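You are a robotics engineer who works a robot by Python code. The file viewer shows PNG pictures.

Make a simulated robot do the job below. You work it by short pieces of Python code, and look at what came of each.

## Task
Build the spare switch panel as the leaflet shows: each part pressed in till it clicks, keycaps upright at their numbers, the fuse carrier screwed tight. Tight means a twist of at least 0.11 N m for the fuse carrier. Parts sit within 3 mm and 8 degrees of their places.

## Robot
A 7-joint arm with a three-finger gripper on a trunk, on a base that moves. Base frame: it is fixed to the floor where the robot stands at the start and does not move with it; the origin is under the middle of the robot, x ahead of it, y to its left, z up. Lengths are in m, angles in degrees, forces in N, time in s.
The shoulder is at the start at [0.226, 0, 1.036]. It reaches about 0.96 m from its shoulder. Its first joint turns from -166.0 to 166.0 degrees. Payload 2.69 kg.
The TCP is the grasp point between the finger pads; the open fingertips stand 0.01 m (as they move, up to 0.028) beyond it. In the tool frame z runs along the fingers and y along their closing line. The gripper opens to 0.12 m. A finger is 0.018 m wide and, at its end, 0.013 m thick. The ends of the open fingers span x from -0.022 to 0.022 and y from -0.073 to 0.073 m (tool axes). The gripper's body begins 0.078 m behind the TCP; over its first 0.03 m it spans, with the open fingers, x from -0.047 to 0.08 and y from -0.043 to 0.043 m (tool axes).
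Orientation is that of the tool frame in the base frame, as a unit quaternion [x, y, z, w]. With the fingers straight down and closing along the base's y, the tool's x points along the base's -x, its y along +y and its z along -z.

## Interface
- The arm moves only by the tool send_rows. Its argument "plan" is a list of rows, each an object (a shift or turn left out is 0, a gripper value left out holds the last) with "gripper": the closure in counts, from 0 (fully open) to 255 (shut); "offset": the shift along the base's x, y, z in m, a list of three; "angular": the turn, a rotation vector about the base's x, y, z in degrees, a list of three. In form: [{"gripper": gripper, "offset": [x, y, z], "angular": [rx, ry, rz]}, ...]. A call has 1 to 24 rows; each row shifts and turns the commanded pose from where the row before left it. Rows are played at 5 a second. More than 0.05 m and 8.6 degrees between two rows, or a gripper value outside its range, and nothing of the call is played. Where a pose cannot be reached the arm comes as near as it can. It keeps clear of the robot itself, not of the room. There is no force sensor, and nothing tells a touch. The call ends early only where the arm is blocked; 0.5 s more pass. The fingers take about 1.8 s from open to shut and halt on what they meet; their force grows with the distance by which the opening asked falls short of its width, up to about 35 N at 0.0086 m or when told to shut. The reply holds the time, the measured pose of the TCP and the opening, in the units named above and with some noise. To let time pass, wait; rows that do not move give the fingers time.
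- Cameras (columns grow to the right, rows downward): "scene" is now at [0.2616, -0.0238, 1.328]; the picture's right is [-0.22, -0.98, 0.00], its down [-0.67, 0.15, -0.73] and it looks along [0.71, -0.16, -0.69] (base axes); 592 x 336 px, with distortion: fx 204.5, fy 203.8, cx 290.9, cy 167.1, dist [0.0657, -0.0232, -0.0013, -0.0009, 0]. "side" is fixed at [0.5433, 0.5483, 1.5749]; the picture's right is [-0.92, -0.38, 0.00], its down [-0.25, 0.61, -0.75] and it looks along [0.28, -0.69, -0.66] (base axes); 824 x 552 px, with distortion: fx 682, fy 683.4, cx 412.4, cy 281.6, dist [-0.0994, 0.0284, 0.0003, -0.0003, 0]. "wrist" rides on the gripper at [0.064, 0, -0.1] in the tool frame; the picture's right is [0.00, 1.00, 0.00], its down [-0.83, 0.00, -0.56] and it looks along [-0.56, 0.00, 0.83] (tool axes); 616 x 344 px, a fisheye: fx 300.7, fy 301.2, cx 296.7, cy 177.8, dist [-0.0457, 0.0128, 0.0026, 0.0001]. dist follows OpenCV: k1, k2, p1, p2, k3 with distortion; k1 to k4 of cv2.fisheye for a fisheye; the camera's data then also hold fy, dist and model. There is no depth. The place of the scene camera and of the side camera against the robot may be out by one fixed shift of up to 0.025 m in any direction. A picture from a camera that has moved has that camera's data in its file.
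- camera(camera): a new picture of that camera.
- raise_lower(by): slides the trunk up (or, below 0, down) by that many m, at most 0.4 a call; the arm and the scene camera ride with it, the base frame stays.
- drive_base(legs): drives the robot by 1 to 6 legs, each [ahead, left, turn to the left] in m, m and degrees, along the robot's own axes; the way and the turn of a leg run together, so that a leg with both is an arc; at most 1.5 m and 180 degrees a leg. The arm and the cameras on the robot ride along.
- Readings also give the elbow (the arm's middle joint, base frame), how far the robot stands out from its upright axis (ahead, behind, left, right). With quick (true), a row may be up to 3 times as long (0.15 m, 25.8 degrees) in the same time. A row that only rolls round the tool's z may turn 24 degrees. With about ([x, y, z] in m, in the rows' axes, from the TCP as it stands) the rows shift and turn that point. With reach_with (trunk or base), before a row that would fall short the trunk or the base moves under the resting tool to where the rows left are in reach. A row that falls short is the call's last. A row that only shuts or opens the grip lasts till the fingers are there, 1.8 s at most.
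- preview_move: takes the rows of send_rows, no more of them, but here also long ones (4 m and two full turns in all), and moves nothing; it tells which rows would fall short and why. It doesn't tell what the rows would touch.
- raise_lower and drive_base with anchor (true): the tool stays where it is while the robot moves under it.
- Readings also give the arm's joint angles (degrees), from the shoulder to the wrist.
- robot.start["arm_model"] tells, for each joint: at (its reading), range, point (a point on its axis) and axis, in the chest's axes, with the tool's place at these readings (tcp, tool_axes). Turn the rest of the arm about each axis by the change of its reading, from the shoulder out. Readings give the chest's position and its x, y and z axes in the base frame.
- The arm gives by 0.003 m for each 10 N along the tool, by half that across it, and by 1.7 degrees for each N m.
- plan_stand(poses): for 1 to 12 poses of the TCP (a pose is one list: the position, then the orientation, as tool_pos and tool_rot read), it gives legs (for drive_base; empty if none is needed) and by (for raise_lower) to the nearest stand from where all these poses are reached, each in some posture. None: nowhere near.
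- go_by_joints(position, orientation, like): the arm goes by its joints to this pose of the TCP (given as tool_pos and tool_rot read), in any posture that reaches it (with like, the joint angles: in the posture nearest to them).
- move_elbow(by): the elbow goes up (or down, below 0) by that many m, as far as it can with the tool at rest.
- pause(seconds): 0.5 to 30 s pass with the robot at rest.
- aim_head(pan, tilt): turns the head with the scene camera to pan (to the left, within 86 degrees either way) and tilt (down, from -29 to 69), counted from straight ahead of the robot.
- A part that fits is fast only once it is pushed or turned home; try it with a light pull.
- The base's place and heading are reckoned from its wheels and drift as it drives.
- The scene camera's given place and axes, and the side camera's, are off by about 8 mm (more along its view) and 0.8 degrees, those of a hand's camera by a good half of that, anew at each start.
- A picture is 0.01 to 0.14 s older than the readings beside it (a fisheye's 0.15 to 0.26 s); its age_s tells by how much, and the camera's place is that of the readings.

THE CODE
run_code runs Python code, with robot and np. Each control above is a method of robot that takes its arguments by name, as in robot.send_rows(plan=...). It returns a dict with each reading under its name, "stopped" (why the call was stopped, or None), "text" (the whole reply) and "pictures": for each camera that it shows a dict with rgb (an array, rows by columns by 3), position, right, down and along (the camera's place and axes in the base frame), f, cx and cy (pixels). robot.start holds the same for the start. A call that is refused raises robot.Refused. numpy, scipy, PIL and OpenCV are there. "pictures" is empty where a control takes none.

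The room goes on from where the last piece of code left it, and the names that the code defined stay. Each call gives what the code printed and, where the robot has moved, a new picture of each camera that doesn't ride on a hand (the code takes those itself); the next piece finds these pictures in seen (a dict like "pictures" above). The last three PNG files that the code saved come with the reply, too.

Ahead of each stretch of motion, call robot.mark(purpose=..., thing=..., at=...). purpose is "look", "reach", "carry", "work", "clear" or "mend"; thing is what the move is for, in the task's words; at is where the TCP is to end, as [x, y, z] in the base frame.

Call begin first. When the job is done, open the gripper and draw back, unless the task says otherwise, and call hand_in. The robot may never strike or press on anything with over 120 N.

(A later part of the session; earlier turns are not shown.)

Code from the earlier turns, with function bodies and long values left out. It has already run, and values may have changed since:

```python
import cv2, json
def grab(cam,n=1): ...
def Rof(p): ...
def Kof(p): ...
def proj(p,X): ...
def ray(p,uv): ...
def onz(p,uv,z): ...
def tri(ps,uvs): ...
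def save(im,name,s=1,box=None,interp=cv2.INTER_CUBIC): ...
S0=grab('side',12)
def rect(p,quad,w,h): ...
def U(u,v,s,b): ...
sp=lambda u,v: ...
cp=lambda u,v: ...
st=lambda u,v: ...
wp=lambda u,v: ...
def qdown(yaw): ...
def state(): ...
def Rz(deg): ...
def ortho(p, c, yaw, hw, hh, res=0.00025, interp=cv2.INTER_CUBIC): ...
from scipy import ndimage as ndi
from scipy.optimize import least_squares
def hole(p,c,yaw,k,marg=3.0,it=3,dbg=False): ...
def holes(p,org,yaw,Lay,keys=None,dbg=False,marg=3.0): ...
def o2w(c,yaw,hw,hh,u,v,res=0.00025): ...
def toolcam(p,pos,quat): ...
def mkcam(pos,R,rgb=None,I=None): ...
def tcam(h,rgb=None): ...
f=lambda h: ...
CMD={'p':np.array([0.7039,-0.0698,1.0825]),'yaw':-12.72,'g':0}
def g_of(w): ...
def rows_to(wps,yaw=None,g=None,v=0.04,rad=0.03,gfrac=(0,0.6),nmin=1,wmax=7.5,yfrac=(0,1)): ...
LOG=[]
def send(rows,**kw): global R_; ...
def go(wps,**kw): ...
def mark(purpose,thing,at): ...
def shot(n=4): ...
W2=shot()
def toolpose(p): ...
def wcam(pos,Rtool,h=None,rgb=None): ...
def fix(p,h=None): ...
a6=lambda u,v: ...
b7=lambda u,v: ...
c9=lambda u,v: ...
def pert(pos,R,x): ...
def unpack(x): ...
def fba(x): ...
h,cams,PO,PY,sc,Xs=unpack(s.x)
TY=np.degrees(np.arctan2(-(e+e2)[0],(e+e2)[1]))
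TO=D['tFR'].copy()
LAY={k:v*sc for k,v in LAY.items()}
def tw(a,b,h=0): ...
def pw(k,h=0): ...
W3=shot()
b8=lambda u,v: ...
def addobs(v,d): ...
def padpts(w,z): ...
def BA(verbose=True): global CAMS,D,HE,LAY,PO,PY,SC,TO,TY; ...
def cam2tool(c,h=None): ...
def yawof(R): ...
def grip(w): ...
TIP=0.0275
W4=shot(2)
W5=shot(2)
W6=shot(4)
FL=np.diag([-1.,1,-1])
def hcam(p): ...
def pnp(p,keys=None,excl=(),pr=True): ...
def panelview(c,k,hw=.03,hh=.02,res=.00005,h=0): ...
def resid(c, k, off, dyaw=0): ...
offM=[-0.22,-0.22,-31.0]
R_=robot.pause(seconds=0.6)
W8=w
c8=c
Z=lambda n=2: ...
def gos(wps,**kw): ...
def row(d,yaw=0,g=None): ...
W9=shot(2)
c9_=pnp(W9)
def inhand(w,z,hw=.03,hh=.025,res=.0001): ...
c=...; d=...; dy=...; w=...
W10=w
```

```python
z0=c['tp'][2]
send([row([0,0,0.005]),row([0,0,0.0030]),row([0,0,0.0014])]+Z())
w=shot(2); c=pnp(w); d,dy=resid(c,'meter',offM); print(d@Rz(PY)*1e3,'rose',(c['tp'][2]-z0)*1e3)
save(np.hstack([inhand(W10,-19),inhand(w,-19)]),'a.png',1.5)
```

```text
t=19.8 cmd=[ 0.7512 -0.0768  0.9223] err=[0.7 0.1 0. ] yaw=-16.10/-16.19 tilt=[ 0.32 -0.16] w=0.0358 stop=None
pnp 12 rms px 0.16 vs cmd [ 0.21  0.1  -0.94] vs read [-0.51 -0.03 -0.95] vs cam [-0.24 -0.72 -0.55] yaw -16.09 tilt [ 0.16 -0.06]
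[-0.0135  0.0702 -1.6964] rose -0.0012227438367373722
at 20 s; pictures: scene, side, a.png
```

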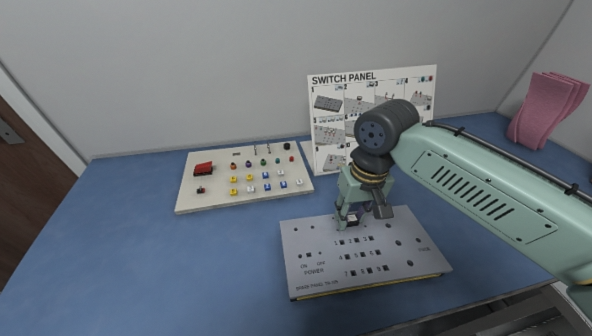

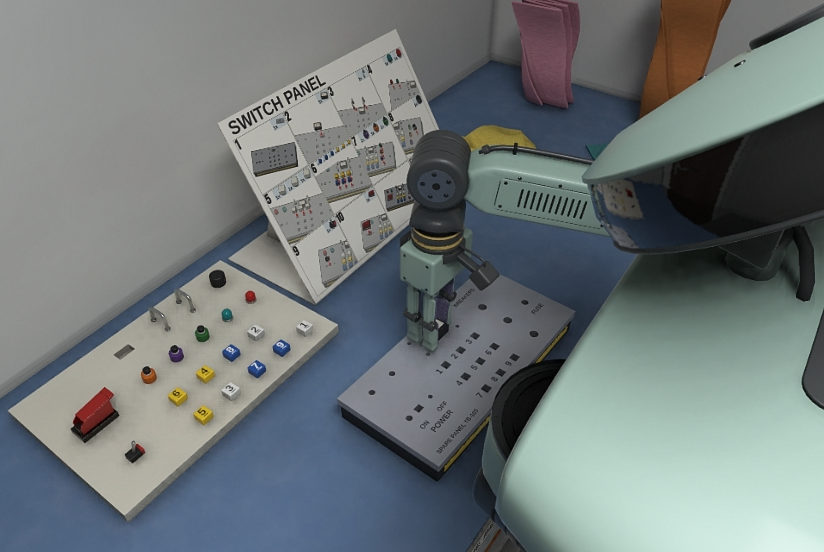

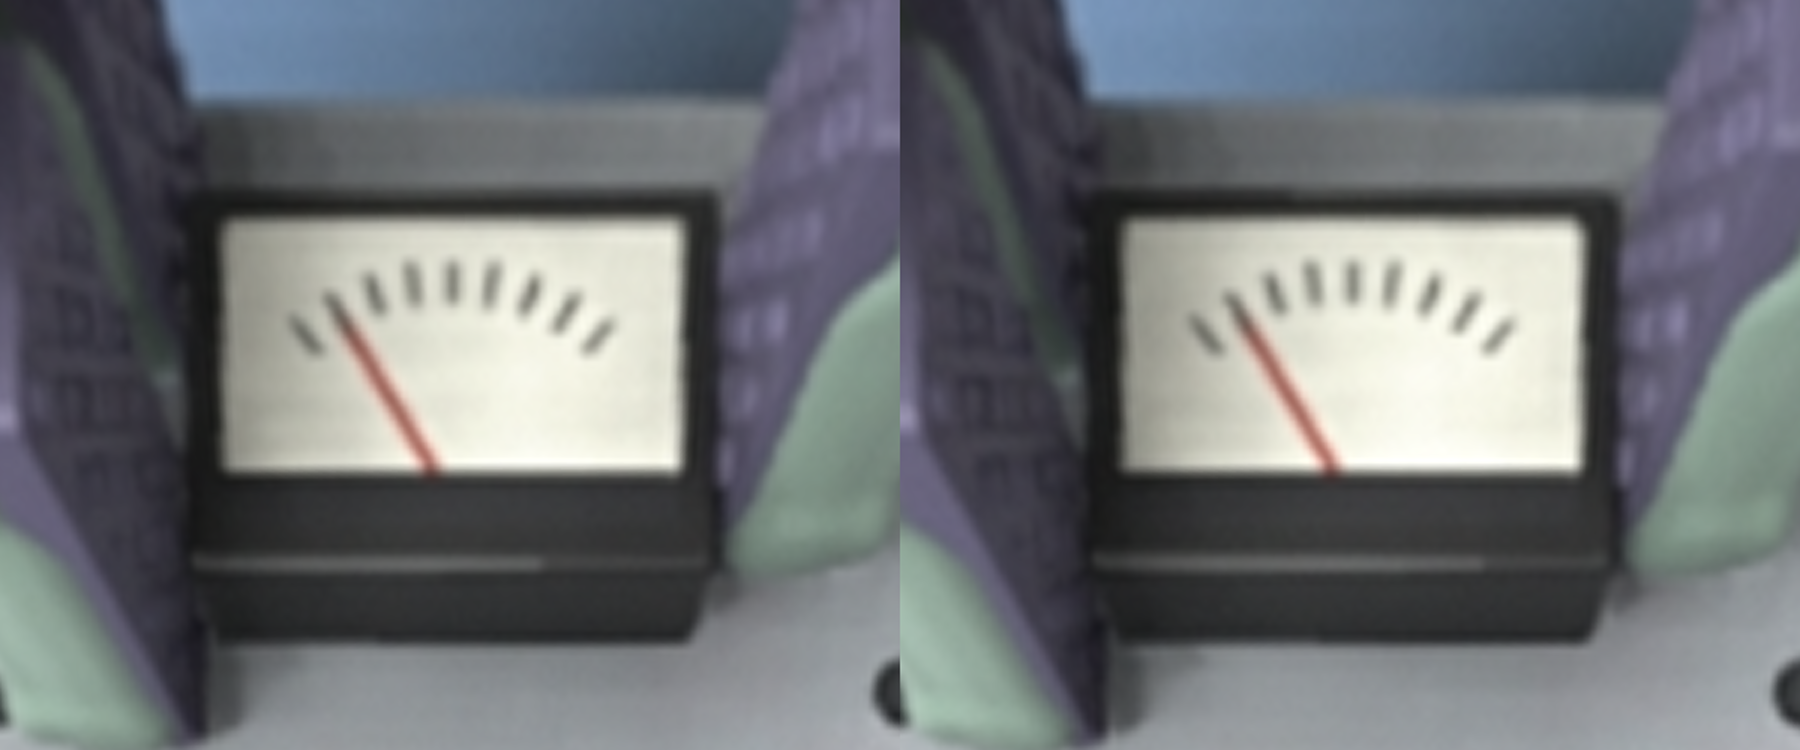

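```python
send([row([0,0,0.0013])]+Z())
w=shot(2); c=pnp(w); d,dy=resid(c,'meter',offM); print(d@Rz(PY)*1e3,'rose',(c['tp'][2]-z0)*1e3)
save(np.hstack([inhand(W10,-19),inhand(w,-19)]),'a.png',1.5)
```

```text
t=20.5 cmd=[ 0.7512 -0.0768  0.9236] err=[ 0.7  0.1 -1.3] yaw=-16.10/-16.19 tilt=[ 0.32 -0.16] w=0.0358 stop=None
pnp 12 rms px 0.16 vs cmd [ 0.22  0.1  -2.23] vs read [-0.5  -0.03 -0.94] vs cam [-0.21 -0.71 -0.53] yaw -16.06 tilt [ 0.13 -0.06]
[-0.01    0.0698 -1.7118] rose 0.013969186688056467
at 21 s; pictures: scene, side, a.png
```

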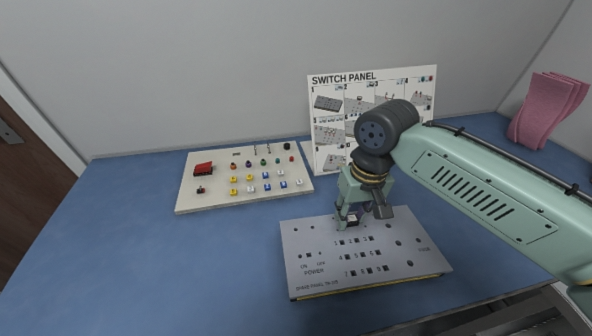

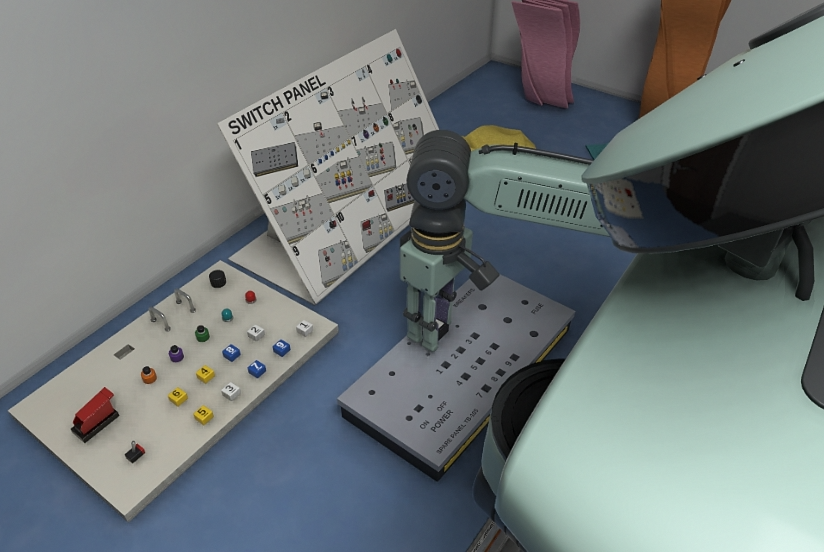

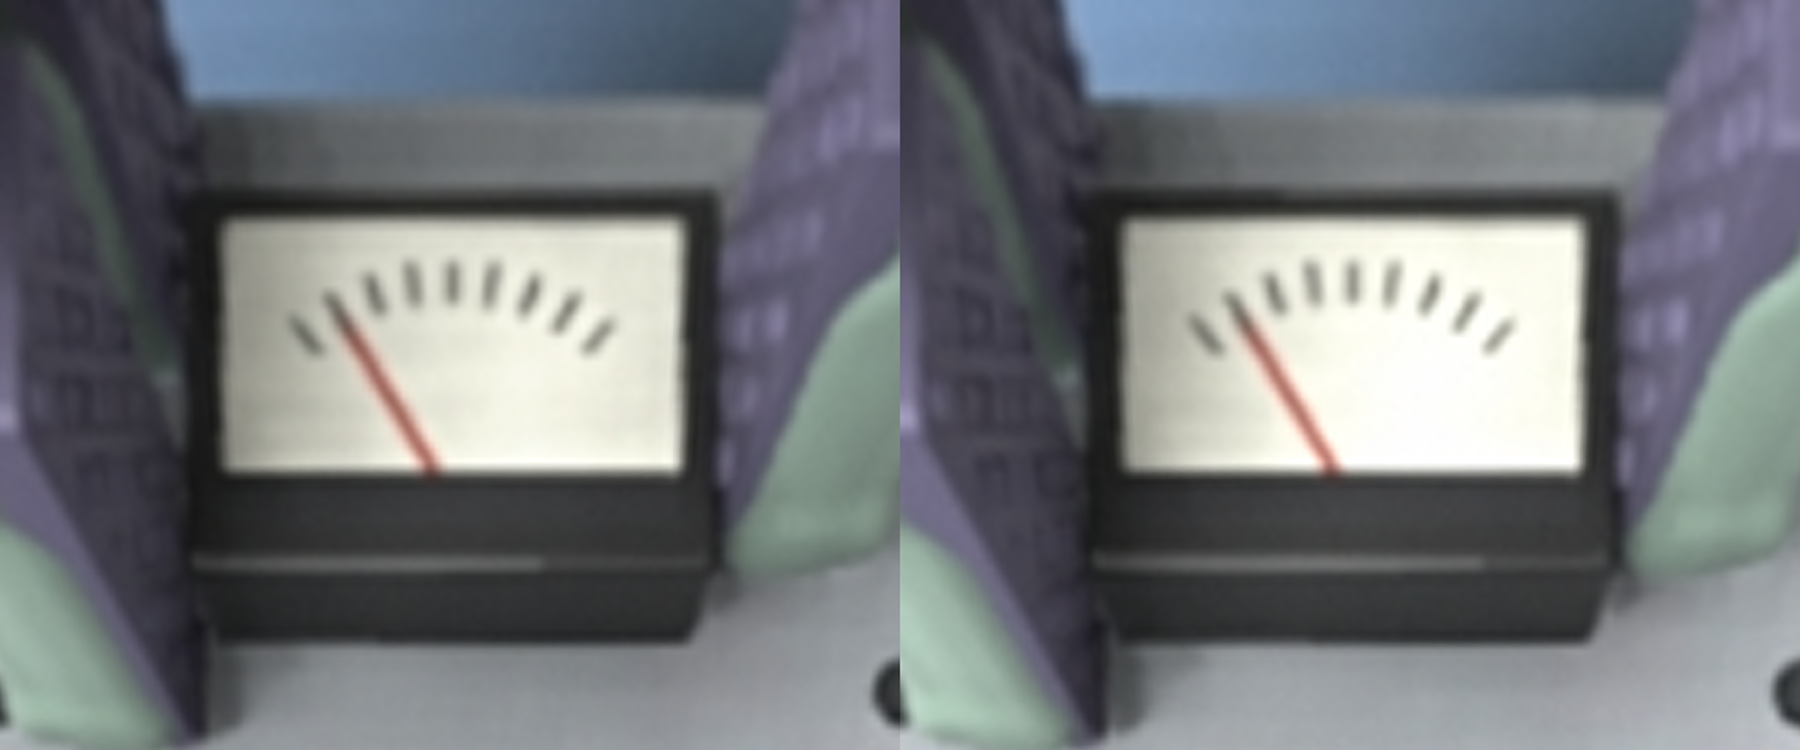

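```python
def planeview(c,org,ex,ey,w,h,res=.0001):
    us=(np.arange(int(w/res))+.5)*res-w/2; vs=h-(np.arange(int((h+.006)/res))+.5)*res
    Uu,Vv=np.meshgrid(us,vs); X=org+Uu[...,None]*ex+Vv[...,None]*ey; m=proj(c,X).astype(np.float32)
    o=cv2.remap(c['rgb'].astype(np.float32),m[...,0],m[...,1],cv2.INTER_CUBIC)
    for z in np.arange(0,h,.005): o[int((h-z)/res)-1,:25]=(255,0,0); o[int((h-z)/res)-1,::6]=(255,0,0)
    o[::6,int(w/2/res)]=(255,0,0)
    return o
ea=Rz(TY)@[1,0,0]; eb=Rz(TY)@[0,1,0]; ez=np.array([0,0,1.])
save(np.vstack([np.hstack([planeview(CAMS[v],tw(211.8,b),ea,ez,.055,.035) for b in(154.2,105.5)]) for v in('W3','S')]),'a.png',1.4)
save(np.vstack([np.hstack([planeview(CAMS['W3'],tw(a,b),ea,ez,.04,.035) for a,b in((211.3,39),(141,38.3),(141,86.2),(141,134.2))])]),'b.png',1.1)
save(S0,'c.png',10,(55,375,165,475))
```

```text
at 21 s; pictures: a.png, b.png, c.png
```

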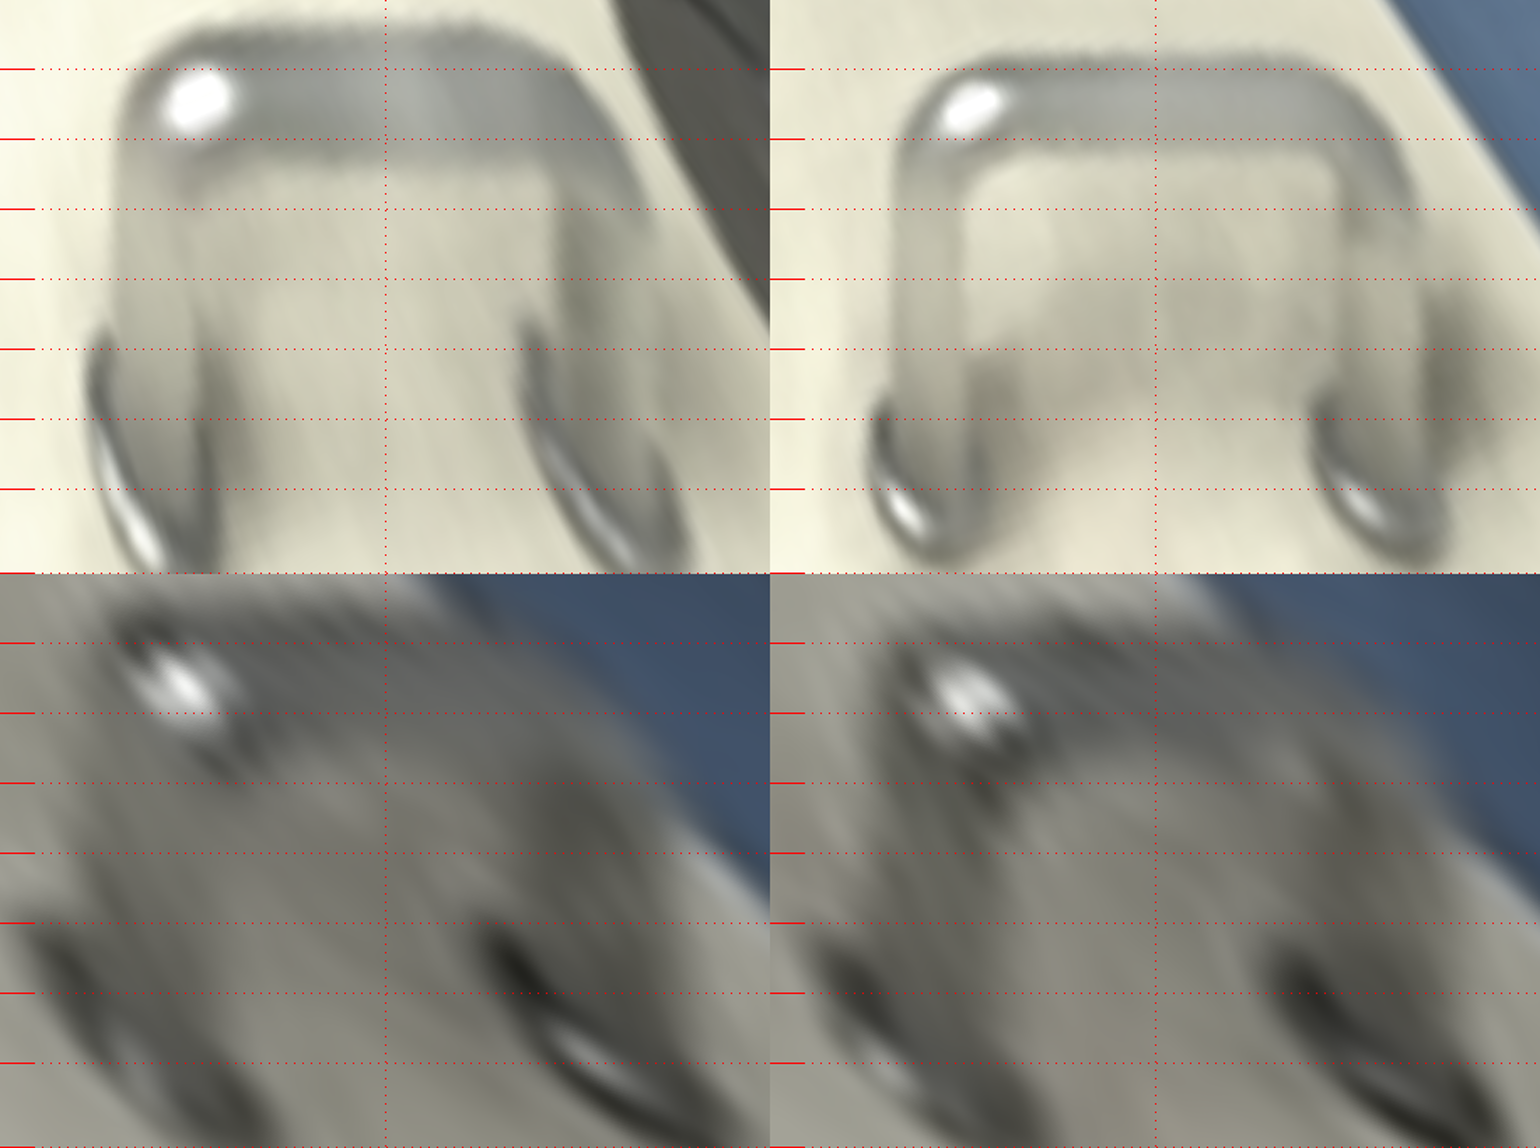

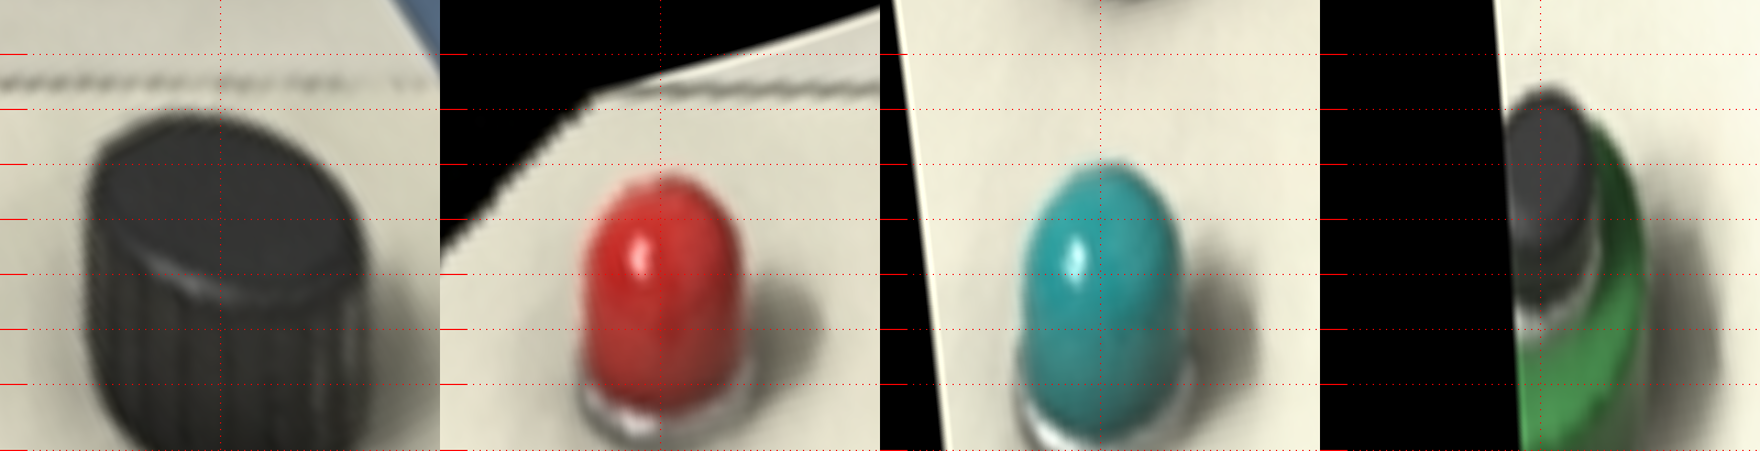

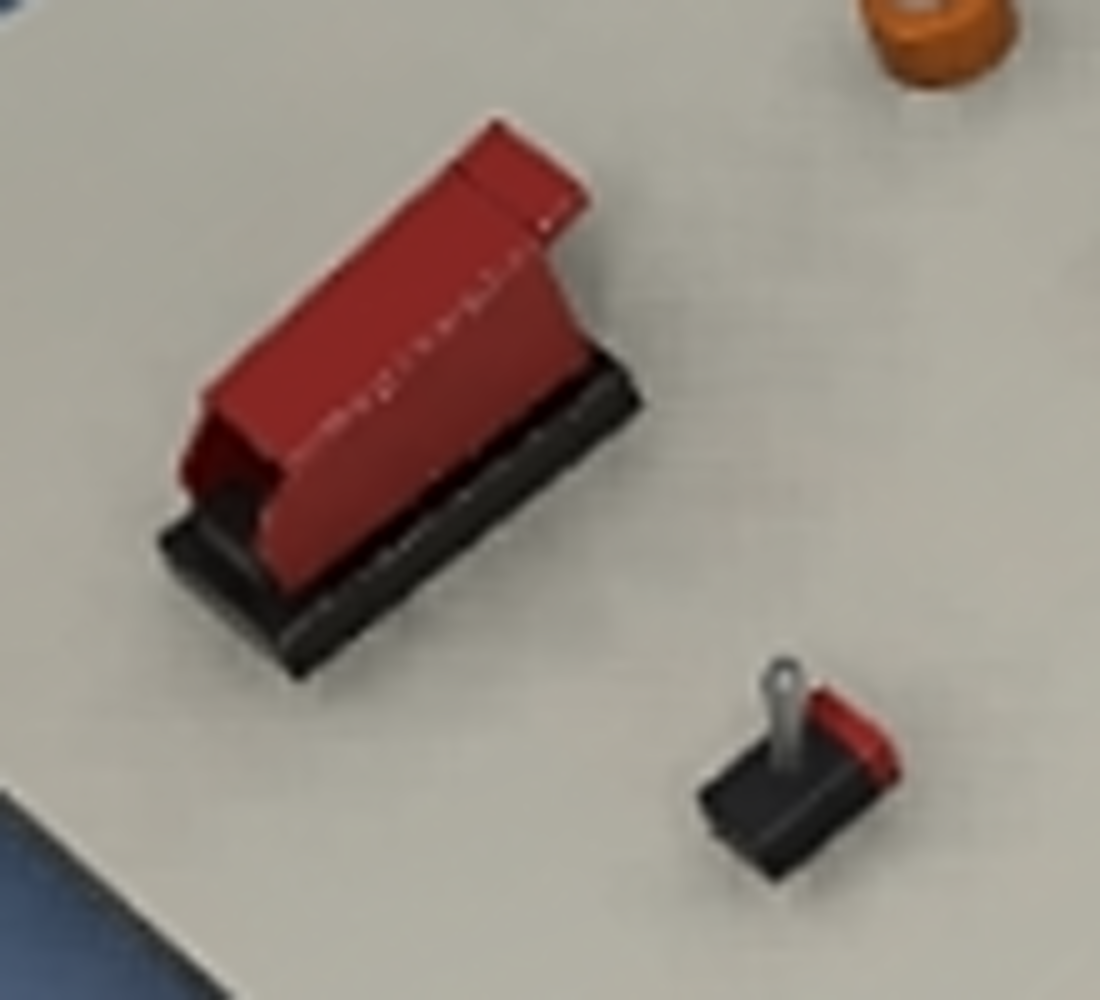

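```python
OFFT=np.array([.0005,.0007,.0006]); OFFP=np.array([.0002,.0001,.0008])
def tipz(w): return (28-(w*500-14.8)**2/131.6)/1e3
def leave_to(thing_old,thing,hv,yaw,wopen,wnext,zup=0.975,rise=0.045):
    mark('clear',thing_old,CMD['p']+[0,0,rise])
    send([row([0,0,-0.0015],g=g_of(wopen)),row([0,0,0]),row([0,0,0.002])])
    mark('reach',thing,hv)
    p=CMD['p'].copy(); z=max(zup,p[2]+rise)
    gos([[p[0],p[1],z],[hv[0],hv[1],max(z-0.01,hv[2]+0.03)],hv],yaw=yaw,g=g_of(wnext),gfrac=(0.2,1),v=0.045,rad=0.025,yfrac=(0.15,0.85))
hv=tw(211.7,154.2,30+5)+[0,0,TIP]-OFFT
leave_to('meter','left rail',hv,TY,0.048,0.024)
W11=shot(3); save(W11,'a.png',3)
```

```text
t=21.4 cmd=[ 0.7512 -0.0768  0.9241] err=[0.7 2.3 0.5] yaw=-16.21/-16.19 tilt=[0. 0.] w=0.0478 stop=None
t=24.8 cmd=[1.1363 0.0342 0.9257] err=[-0.3  1.3  1. ] yaw=-13.44/-13.40 tilt=[-0.03 -0.23] w=0.0243 stop=None
at 25 s; pictures: scene, side, a.png
```

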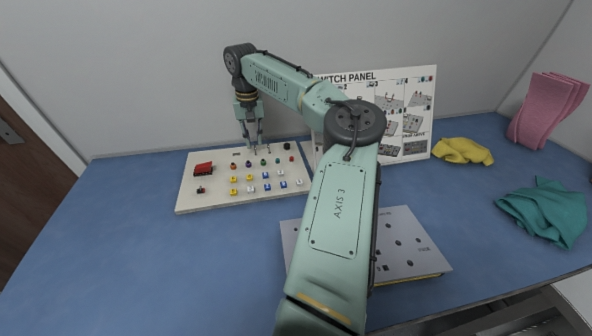

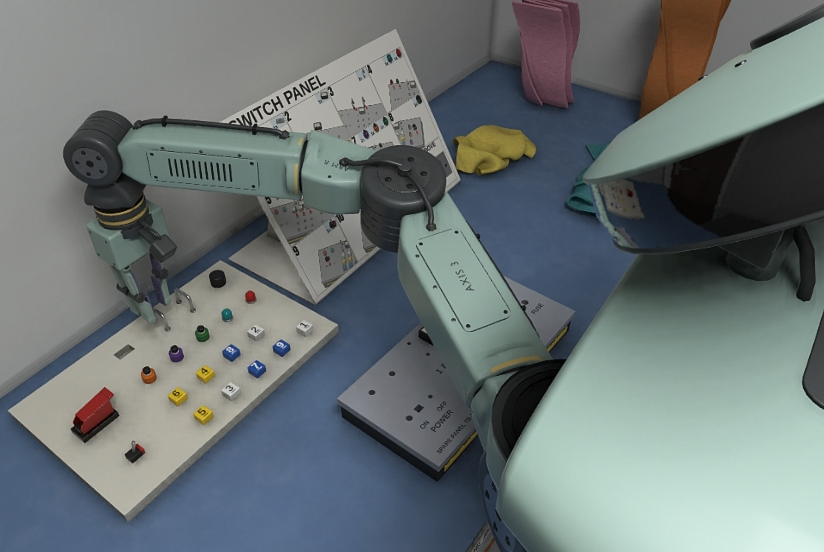

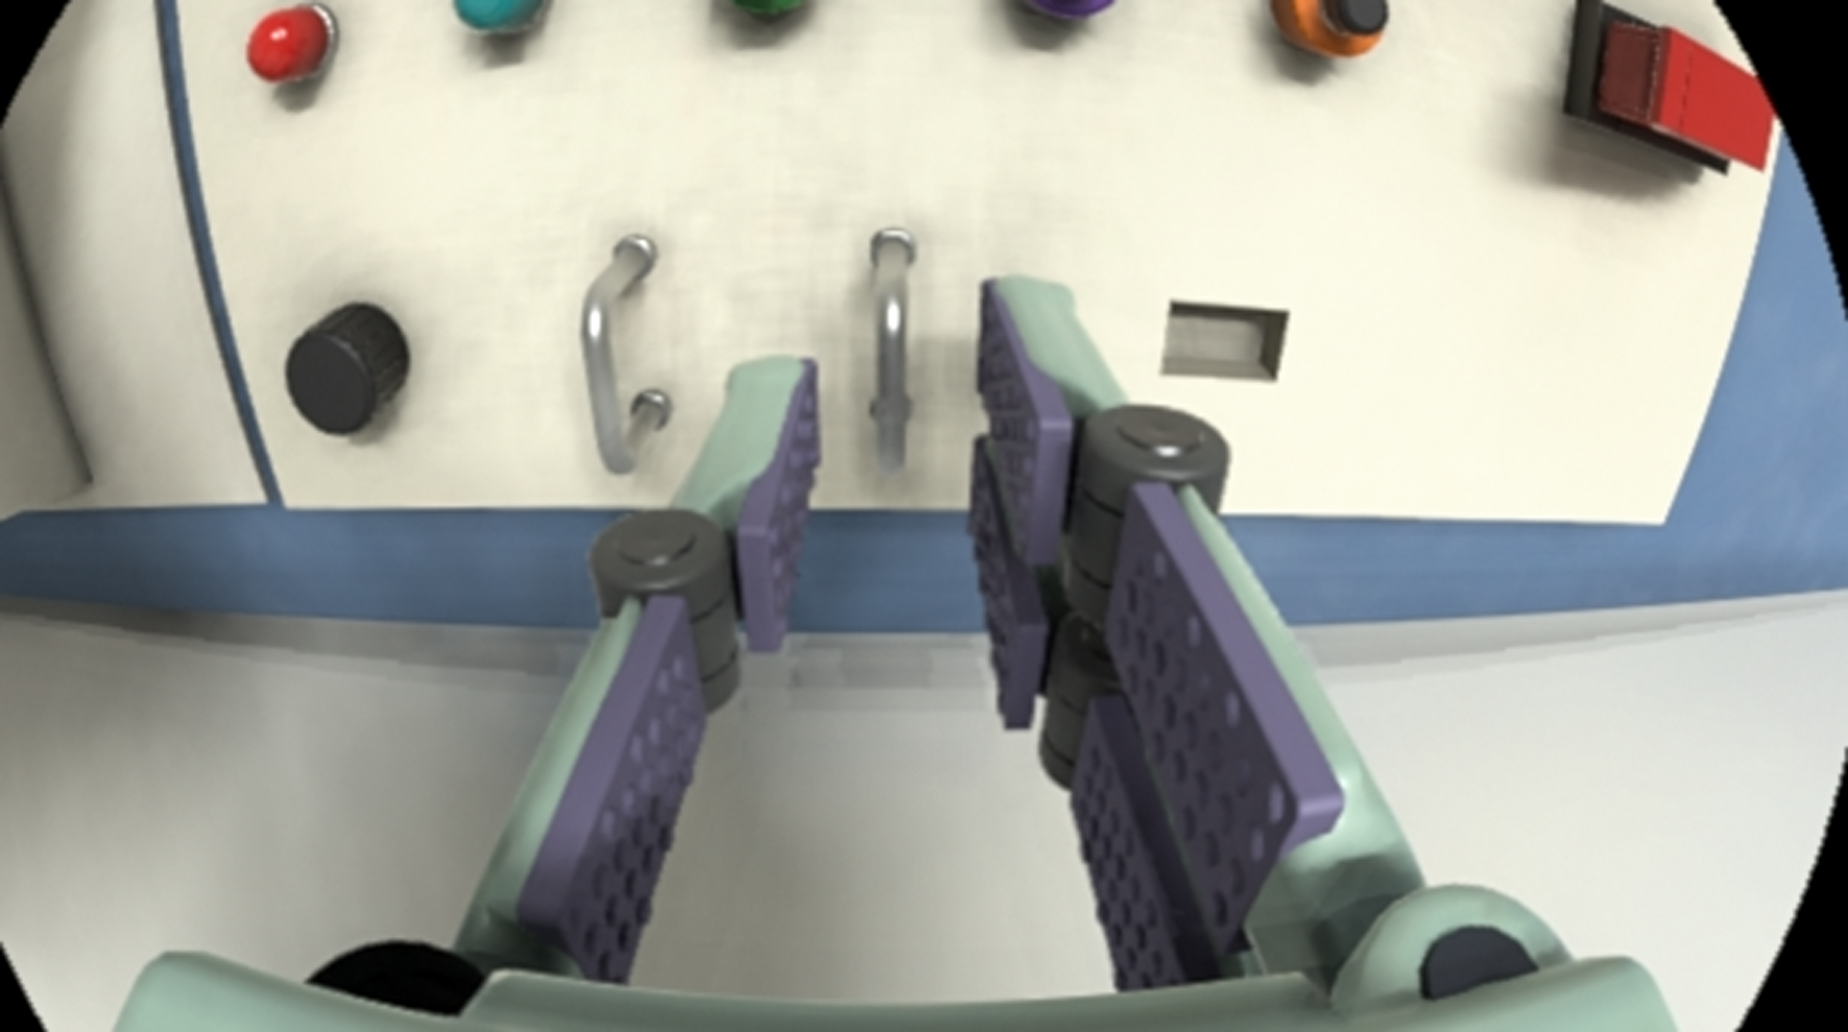

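```python
TA,TB=251.8,381.6
def samp(img,uv): return cv2.remap(img,uv[...,0].astype(np.float32),uv[...,1].astype(np.float32),cv2.INTER_CUBIC)
def tray_edges(c,rng=5):
    E=[((TA,b),(1,0)) for b in np.arange(5,TB,6)]+[((0,b),(-1,0)) for b in np.arange(5,TB,6)]+[((a,0),(0,-1)) for a in np.arange(5,TA,4)]+[((a,TB),(0,1)) for a in np.arange(5,TA,4)]
    X=np.array([tw(*e[0]) for e in E]); N=np.array([Rz(TY)@[*e[1],0] for e in E]); T=np.cross(N,[0,0,1])
    u=proj(c,X); t=proj(c,X+T*1e-4)-u; t/=np.linalg.norm(t,axis=1,keepdims=True); n=np.c_[-t[:,1],t[:,0]]; n*=np.sign(((proj(c,X+N*1e-4)-u)*n).sum(1))[:,None]
    s=np.arange(-rng-2,rng+2.01,.1); im=c['rgb'].astype(np.float32); pr=samp(im,u[:,None]+s[None,:,None]*n[:,None]); out=[]
    for i in range(len(E)):
        if not(8<u[i,0]<608 and 8<u[i,1]<336) or np.hypot(u[i,0]-296.7,u[i,1]-177.8)>318: continue
        if ((c['position']-X[i])@N[i])>0: continue
        g=-np.gradient(ndi.gaussian_filter1d(pr[i,:,0],4)); j=20+np.argmax(g[20:-20]); a,b=pr[i,j-20],pr[i,j+20]
        if a[0]>150 and a[0]>=a[2] and b[2]>b[0]+15 and b[2]>b[1]+8 and a[0]-b[0]>60:
            w=np.clip(g[j-12:j+13],0,None); out.append((X[i],n[i],u[i]+n[i]*(w@s[j-12:j+13])/w.sum()))
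    return [np.array(x) for x in zip(*out)]
def tpnp(p,pr=True):
    tp=(p['cmd']['p']+OFFT,Rz(p['cmd']['yaw'])@FL); c=wcam(*tp,None,p['rgb'])
    for rng in(6,2.5):
        X,n,u=tray_edges(c,rng)
        f=lambda x:np.r_[((proj(wcam(*pert(*tp,x)),X)-u)*n).sum(1)/.5,x[:3]/.0012,x[3:]/np.radians(.2)]
        s=least_squares(f,np.zeros(6),x_scale=1e-3,loss='cauchy'); pos,R=pert(*tp,s.x); c=wcam(pos,R,None,p['rgb'])
    c['tp']=pos;c['tR']=R
    if pr: print('tray',len(X),'rms px %.2f'%(np.median(abs(s.fun[:-6]))*.5*1.48),'vs cmd',np.round((pos-p['cmd']['p'])*1e3,2),'yaw %.2f'%yawof(R),'tilt',np.round(np.degrees(R[:2,2]),2))
    return c
for w in(W2,W3,W4,W5,W6): tpnp(w)
c11=tpnp(W11)
def trayview(c,a,b,h,hw=.03,hh=.025,res=.00005,marks=()):
    o,X=ortho(c,tw(a,b,h),TY,hw,hh,res)
    for da,db,r in marks: cv2.circle(o,(int((hw-db/1e3)/res),int((hh-da/1e3)/res)),int(r/1e3/res),(255,0,0),1)
    return o
mk=[(s*16.15,db,4) for s in(-1,1) for db in(0,-48.7)]
o=trayview(c11,211.8,154.2-24.35,1.3,.04,.028,marks=[(a,b+24.35,r) for a,b,r in mk]); save(o,'a.png')
print([np.round((onz(c11,wp(*uv),TO[2])-TO)@Rz(TY)*1e3,1) for uv in[(1171,301),(1289,311),(1161,374),(1277,381)]])
```

```text
tray 133 rms px 0.11 vs cmd [ 0.83  2.41 -0.1 ] yaw -13.02 tilt [-0.41 -0.2 ]
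tray 76 rms px 0.11 vs cmd [1.44 1.33 0.7 ] yaw -13.59 tilt [-0.34  0.14]
tray 78 rms px 0.10 vs cmd [1.83 2.44 2.12] yaw -13.12 tilt [-0.21 -0.01]
tray 76 rms px 0.11 vs cmd [2.07 2.63 0.49] yaw -13.12 tilt [-0.2   0.01]
tray 70 rms px 0.11 vs cmd [0.85 1.01 2.82] yaw -13.10 tilt [-0.1  -0.05]
tray 105 rms px 0.09 vs cmd [1.5  1.28 0.89] yaw -13.13 tilt [-0.33 -0.  ]
[array([203.9, 207.5,   0. ]), array([203.8, 233.2,   0. ]), array([219.4, 207.5,   0. ]), array([219.3, 233.5,   0. ])]
at 25 s; pictures: a.png
```

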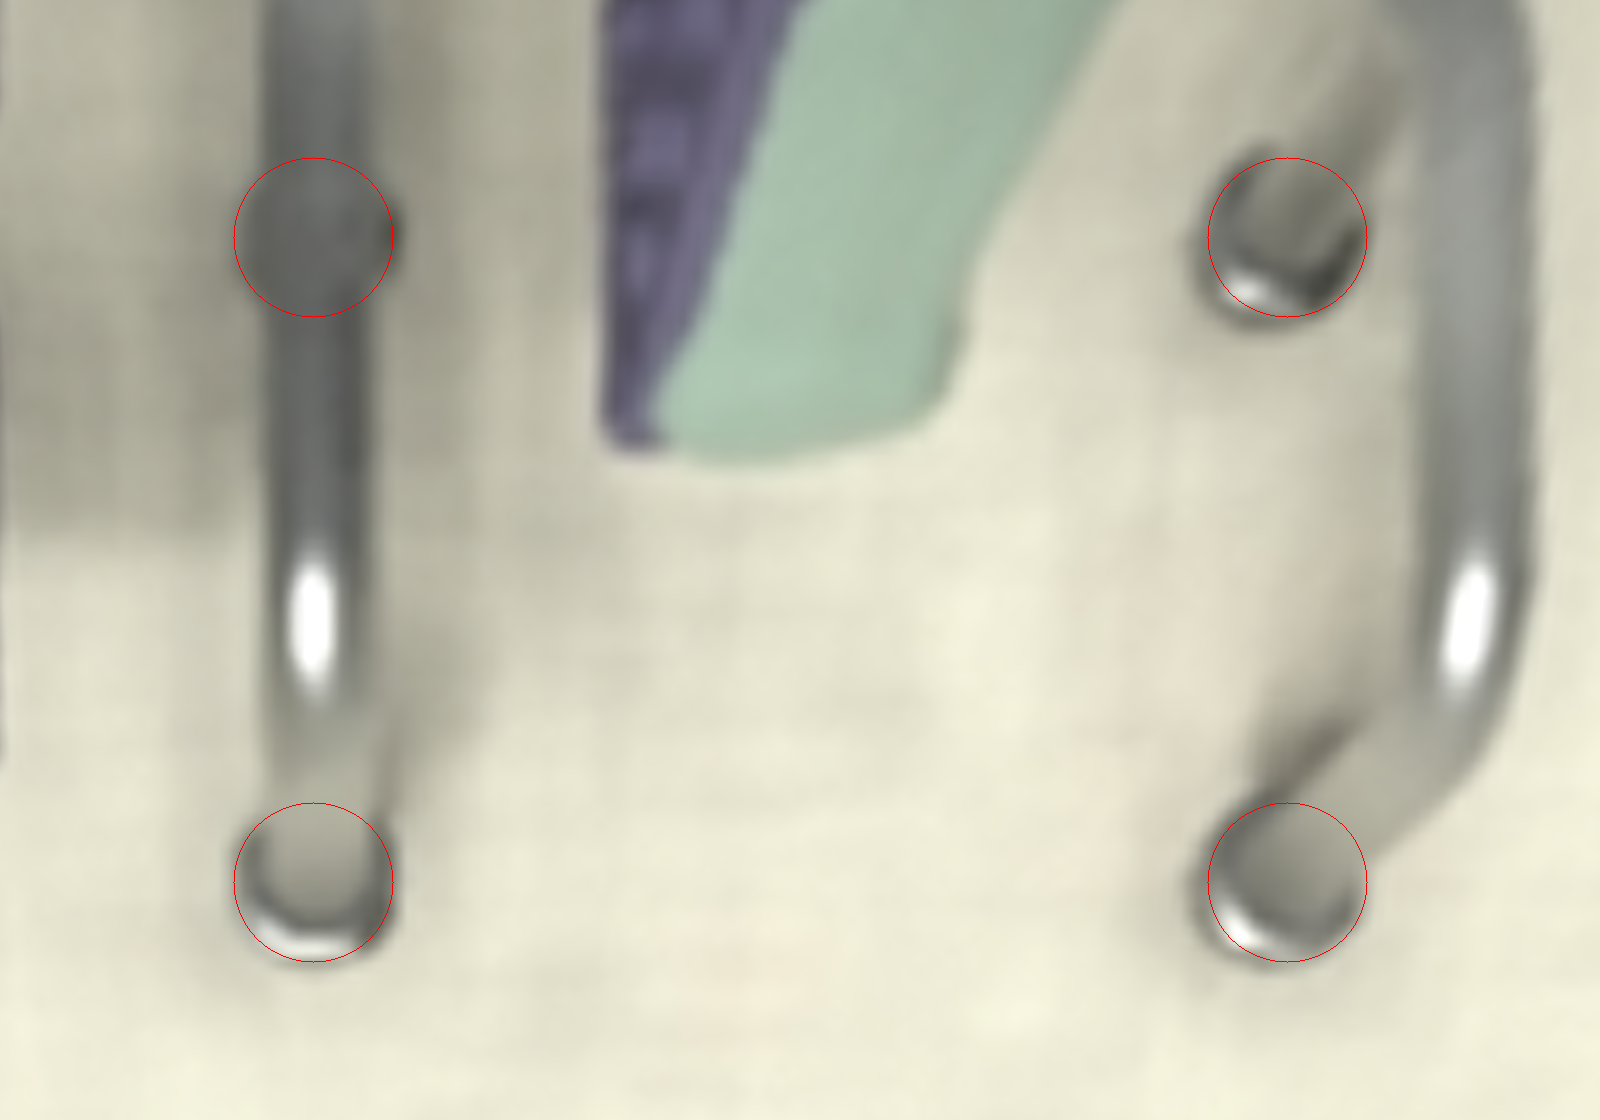

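```python
def pick(c,a,b,htcp,wclose,yaw=None):
    yaw=TY if yaw is None else yaw
    d=tw(a,b,htcp)-c['tp']; dy=yaw-yawof(c['tR']); print('pick corr',np.round(d@Rz(TY)*1e3,2),round(dy,2))
    send(rows_to([CMD['p']+[d[0],d[1],d[2]*0.35],CMD['p']+d],yaw=CMD['yaw']+dy,v=0.012,nmin=3,yfrac=(0,.6))+Z(1))
    return send([{'gripper':g_of(wclose)}])
def carry(thing,k,htcp,above,yaw=None,zup=0.99,clear=0.04):
    yaw=PY if yaw is None else yaw
    mark('carry',thing,pw(k,htcp)); hv=pw(k,htcp+above)-OFFP; p=CMD['p'].copy()
    send([row([0,0,.003]),row([0,0,.007])]+rows_lift(p,hv,yaw,zup,clear))
def carry(thing,k,htcp,above,yaw=None,zup=0.985):
    yaw=PY if yaw is None else yaw
    mark('carry',thing,pw(k,htcp)); hv=pw(k,htcp+above)-OFFP; p0=CMD['p'].copy()
    CMD['p']=p0+[0,0,.012]
    rows=rows_to([[p0[0],p0[1],zup-0.01],[hv[0],hv[1],max(zup,hv[2]+0.03)],hv+[0,0,0.003]],yaw=yaw,v=0.046,rad=0.022,yfrac=(0.15,0.85)); CMD['p']=p0
    rows=[row([0,0,.004]),row([0,0,.008])]+rows+[row([0,0,-.003])]+Z()
    if len(rows)>24: send(rows[:-3]); rows=rows[-3:]
    return send(rows)
HR=43.35
pick(c11,211.6,154.1,HR,0.0); W12=shot(2); c12=tpnp(W12)
LAY_rL=(LAY['rLf']+LAY['rLb'])/2; LAY_rR=(LAY['rRf']+LAY['rRb'])/2
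carry('left rail',LAY_rL,HR,14)
W13=shot(3); c13=pnp(W13,excl=('meter',)); print(list(c13['hs']))
save(W13,'a.png',3); save(np.hstack([w['rgb'][50:200,245:355] for w in(W12,W13)]),'b.png',8)
save(grab('side',3),'c.png',10,(370,270,480,380))
```

```text
pick corr [ -0.94  -0.9  -19.44] -0.27
t=25.8 cmd=[1.1352 0.0336 0.9063] err=[ 0.6 -1.2 -0.3] yaw=-13.44/-13.67 tilt=[ 0.09 -0.24] w=0.0243 stop=None
t=26.8 cmd=[1.1352 0.0336 0.9063] err=[ 0.4  1.1 -0.4] yaw=-13.78/-13.67 tilt=[ 0.11 -0.01] w=0.0043 stop=None
tray 77 rms px 0.08 vs cmd [ 1.79  1.55 -0.17] yaw -13.59 tilt [-0.08  0.02]
t=30.7 cmd=[ 0.7606 -0.0442  0.9452] err=[ 3.   0.3 -0.9] yaw=-16.33/-16.19 tilt=[0. 0.] w=0.0043 stop=None
pnp 13 rms px 0.17 vs cmd [ 0.64  0.36 -1.66] vs read [-2.35  0.08 -0.76] vs cam [-1.26 -1.93  0.45] yaw -16.11 tilt [-0.07  0.1 ]
['k1', 'k2', 'k3', 'rRb', 'rRf', 'red', 'teal', 'gL', 'tog', 'gR', 'green', 'orange', 'fuse']
at 31 s; pictures: scene, side, a.png, b.png, c.png
```

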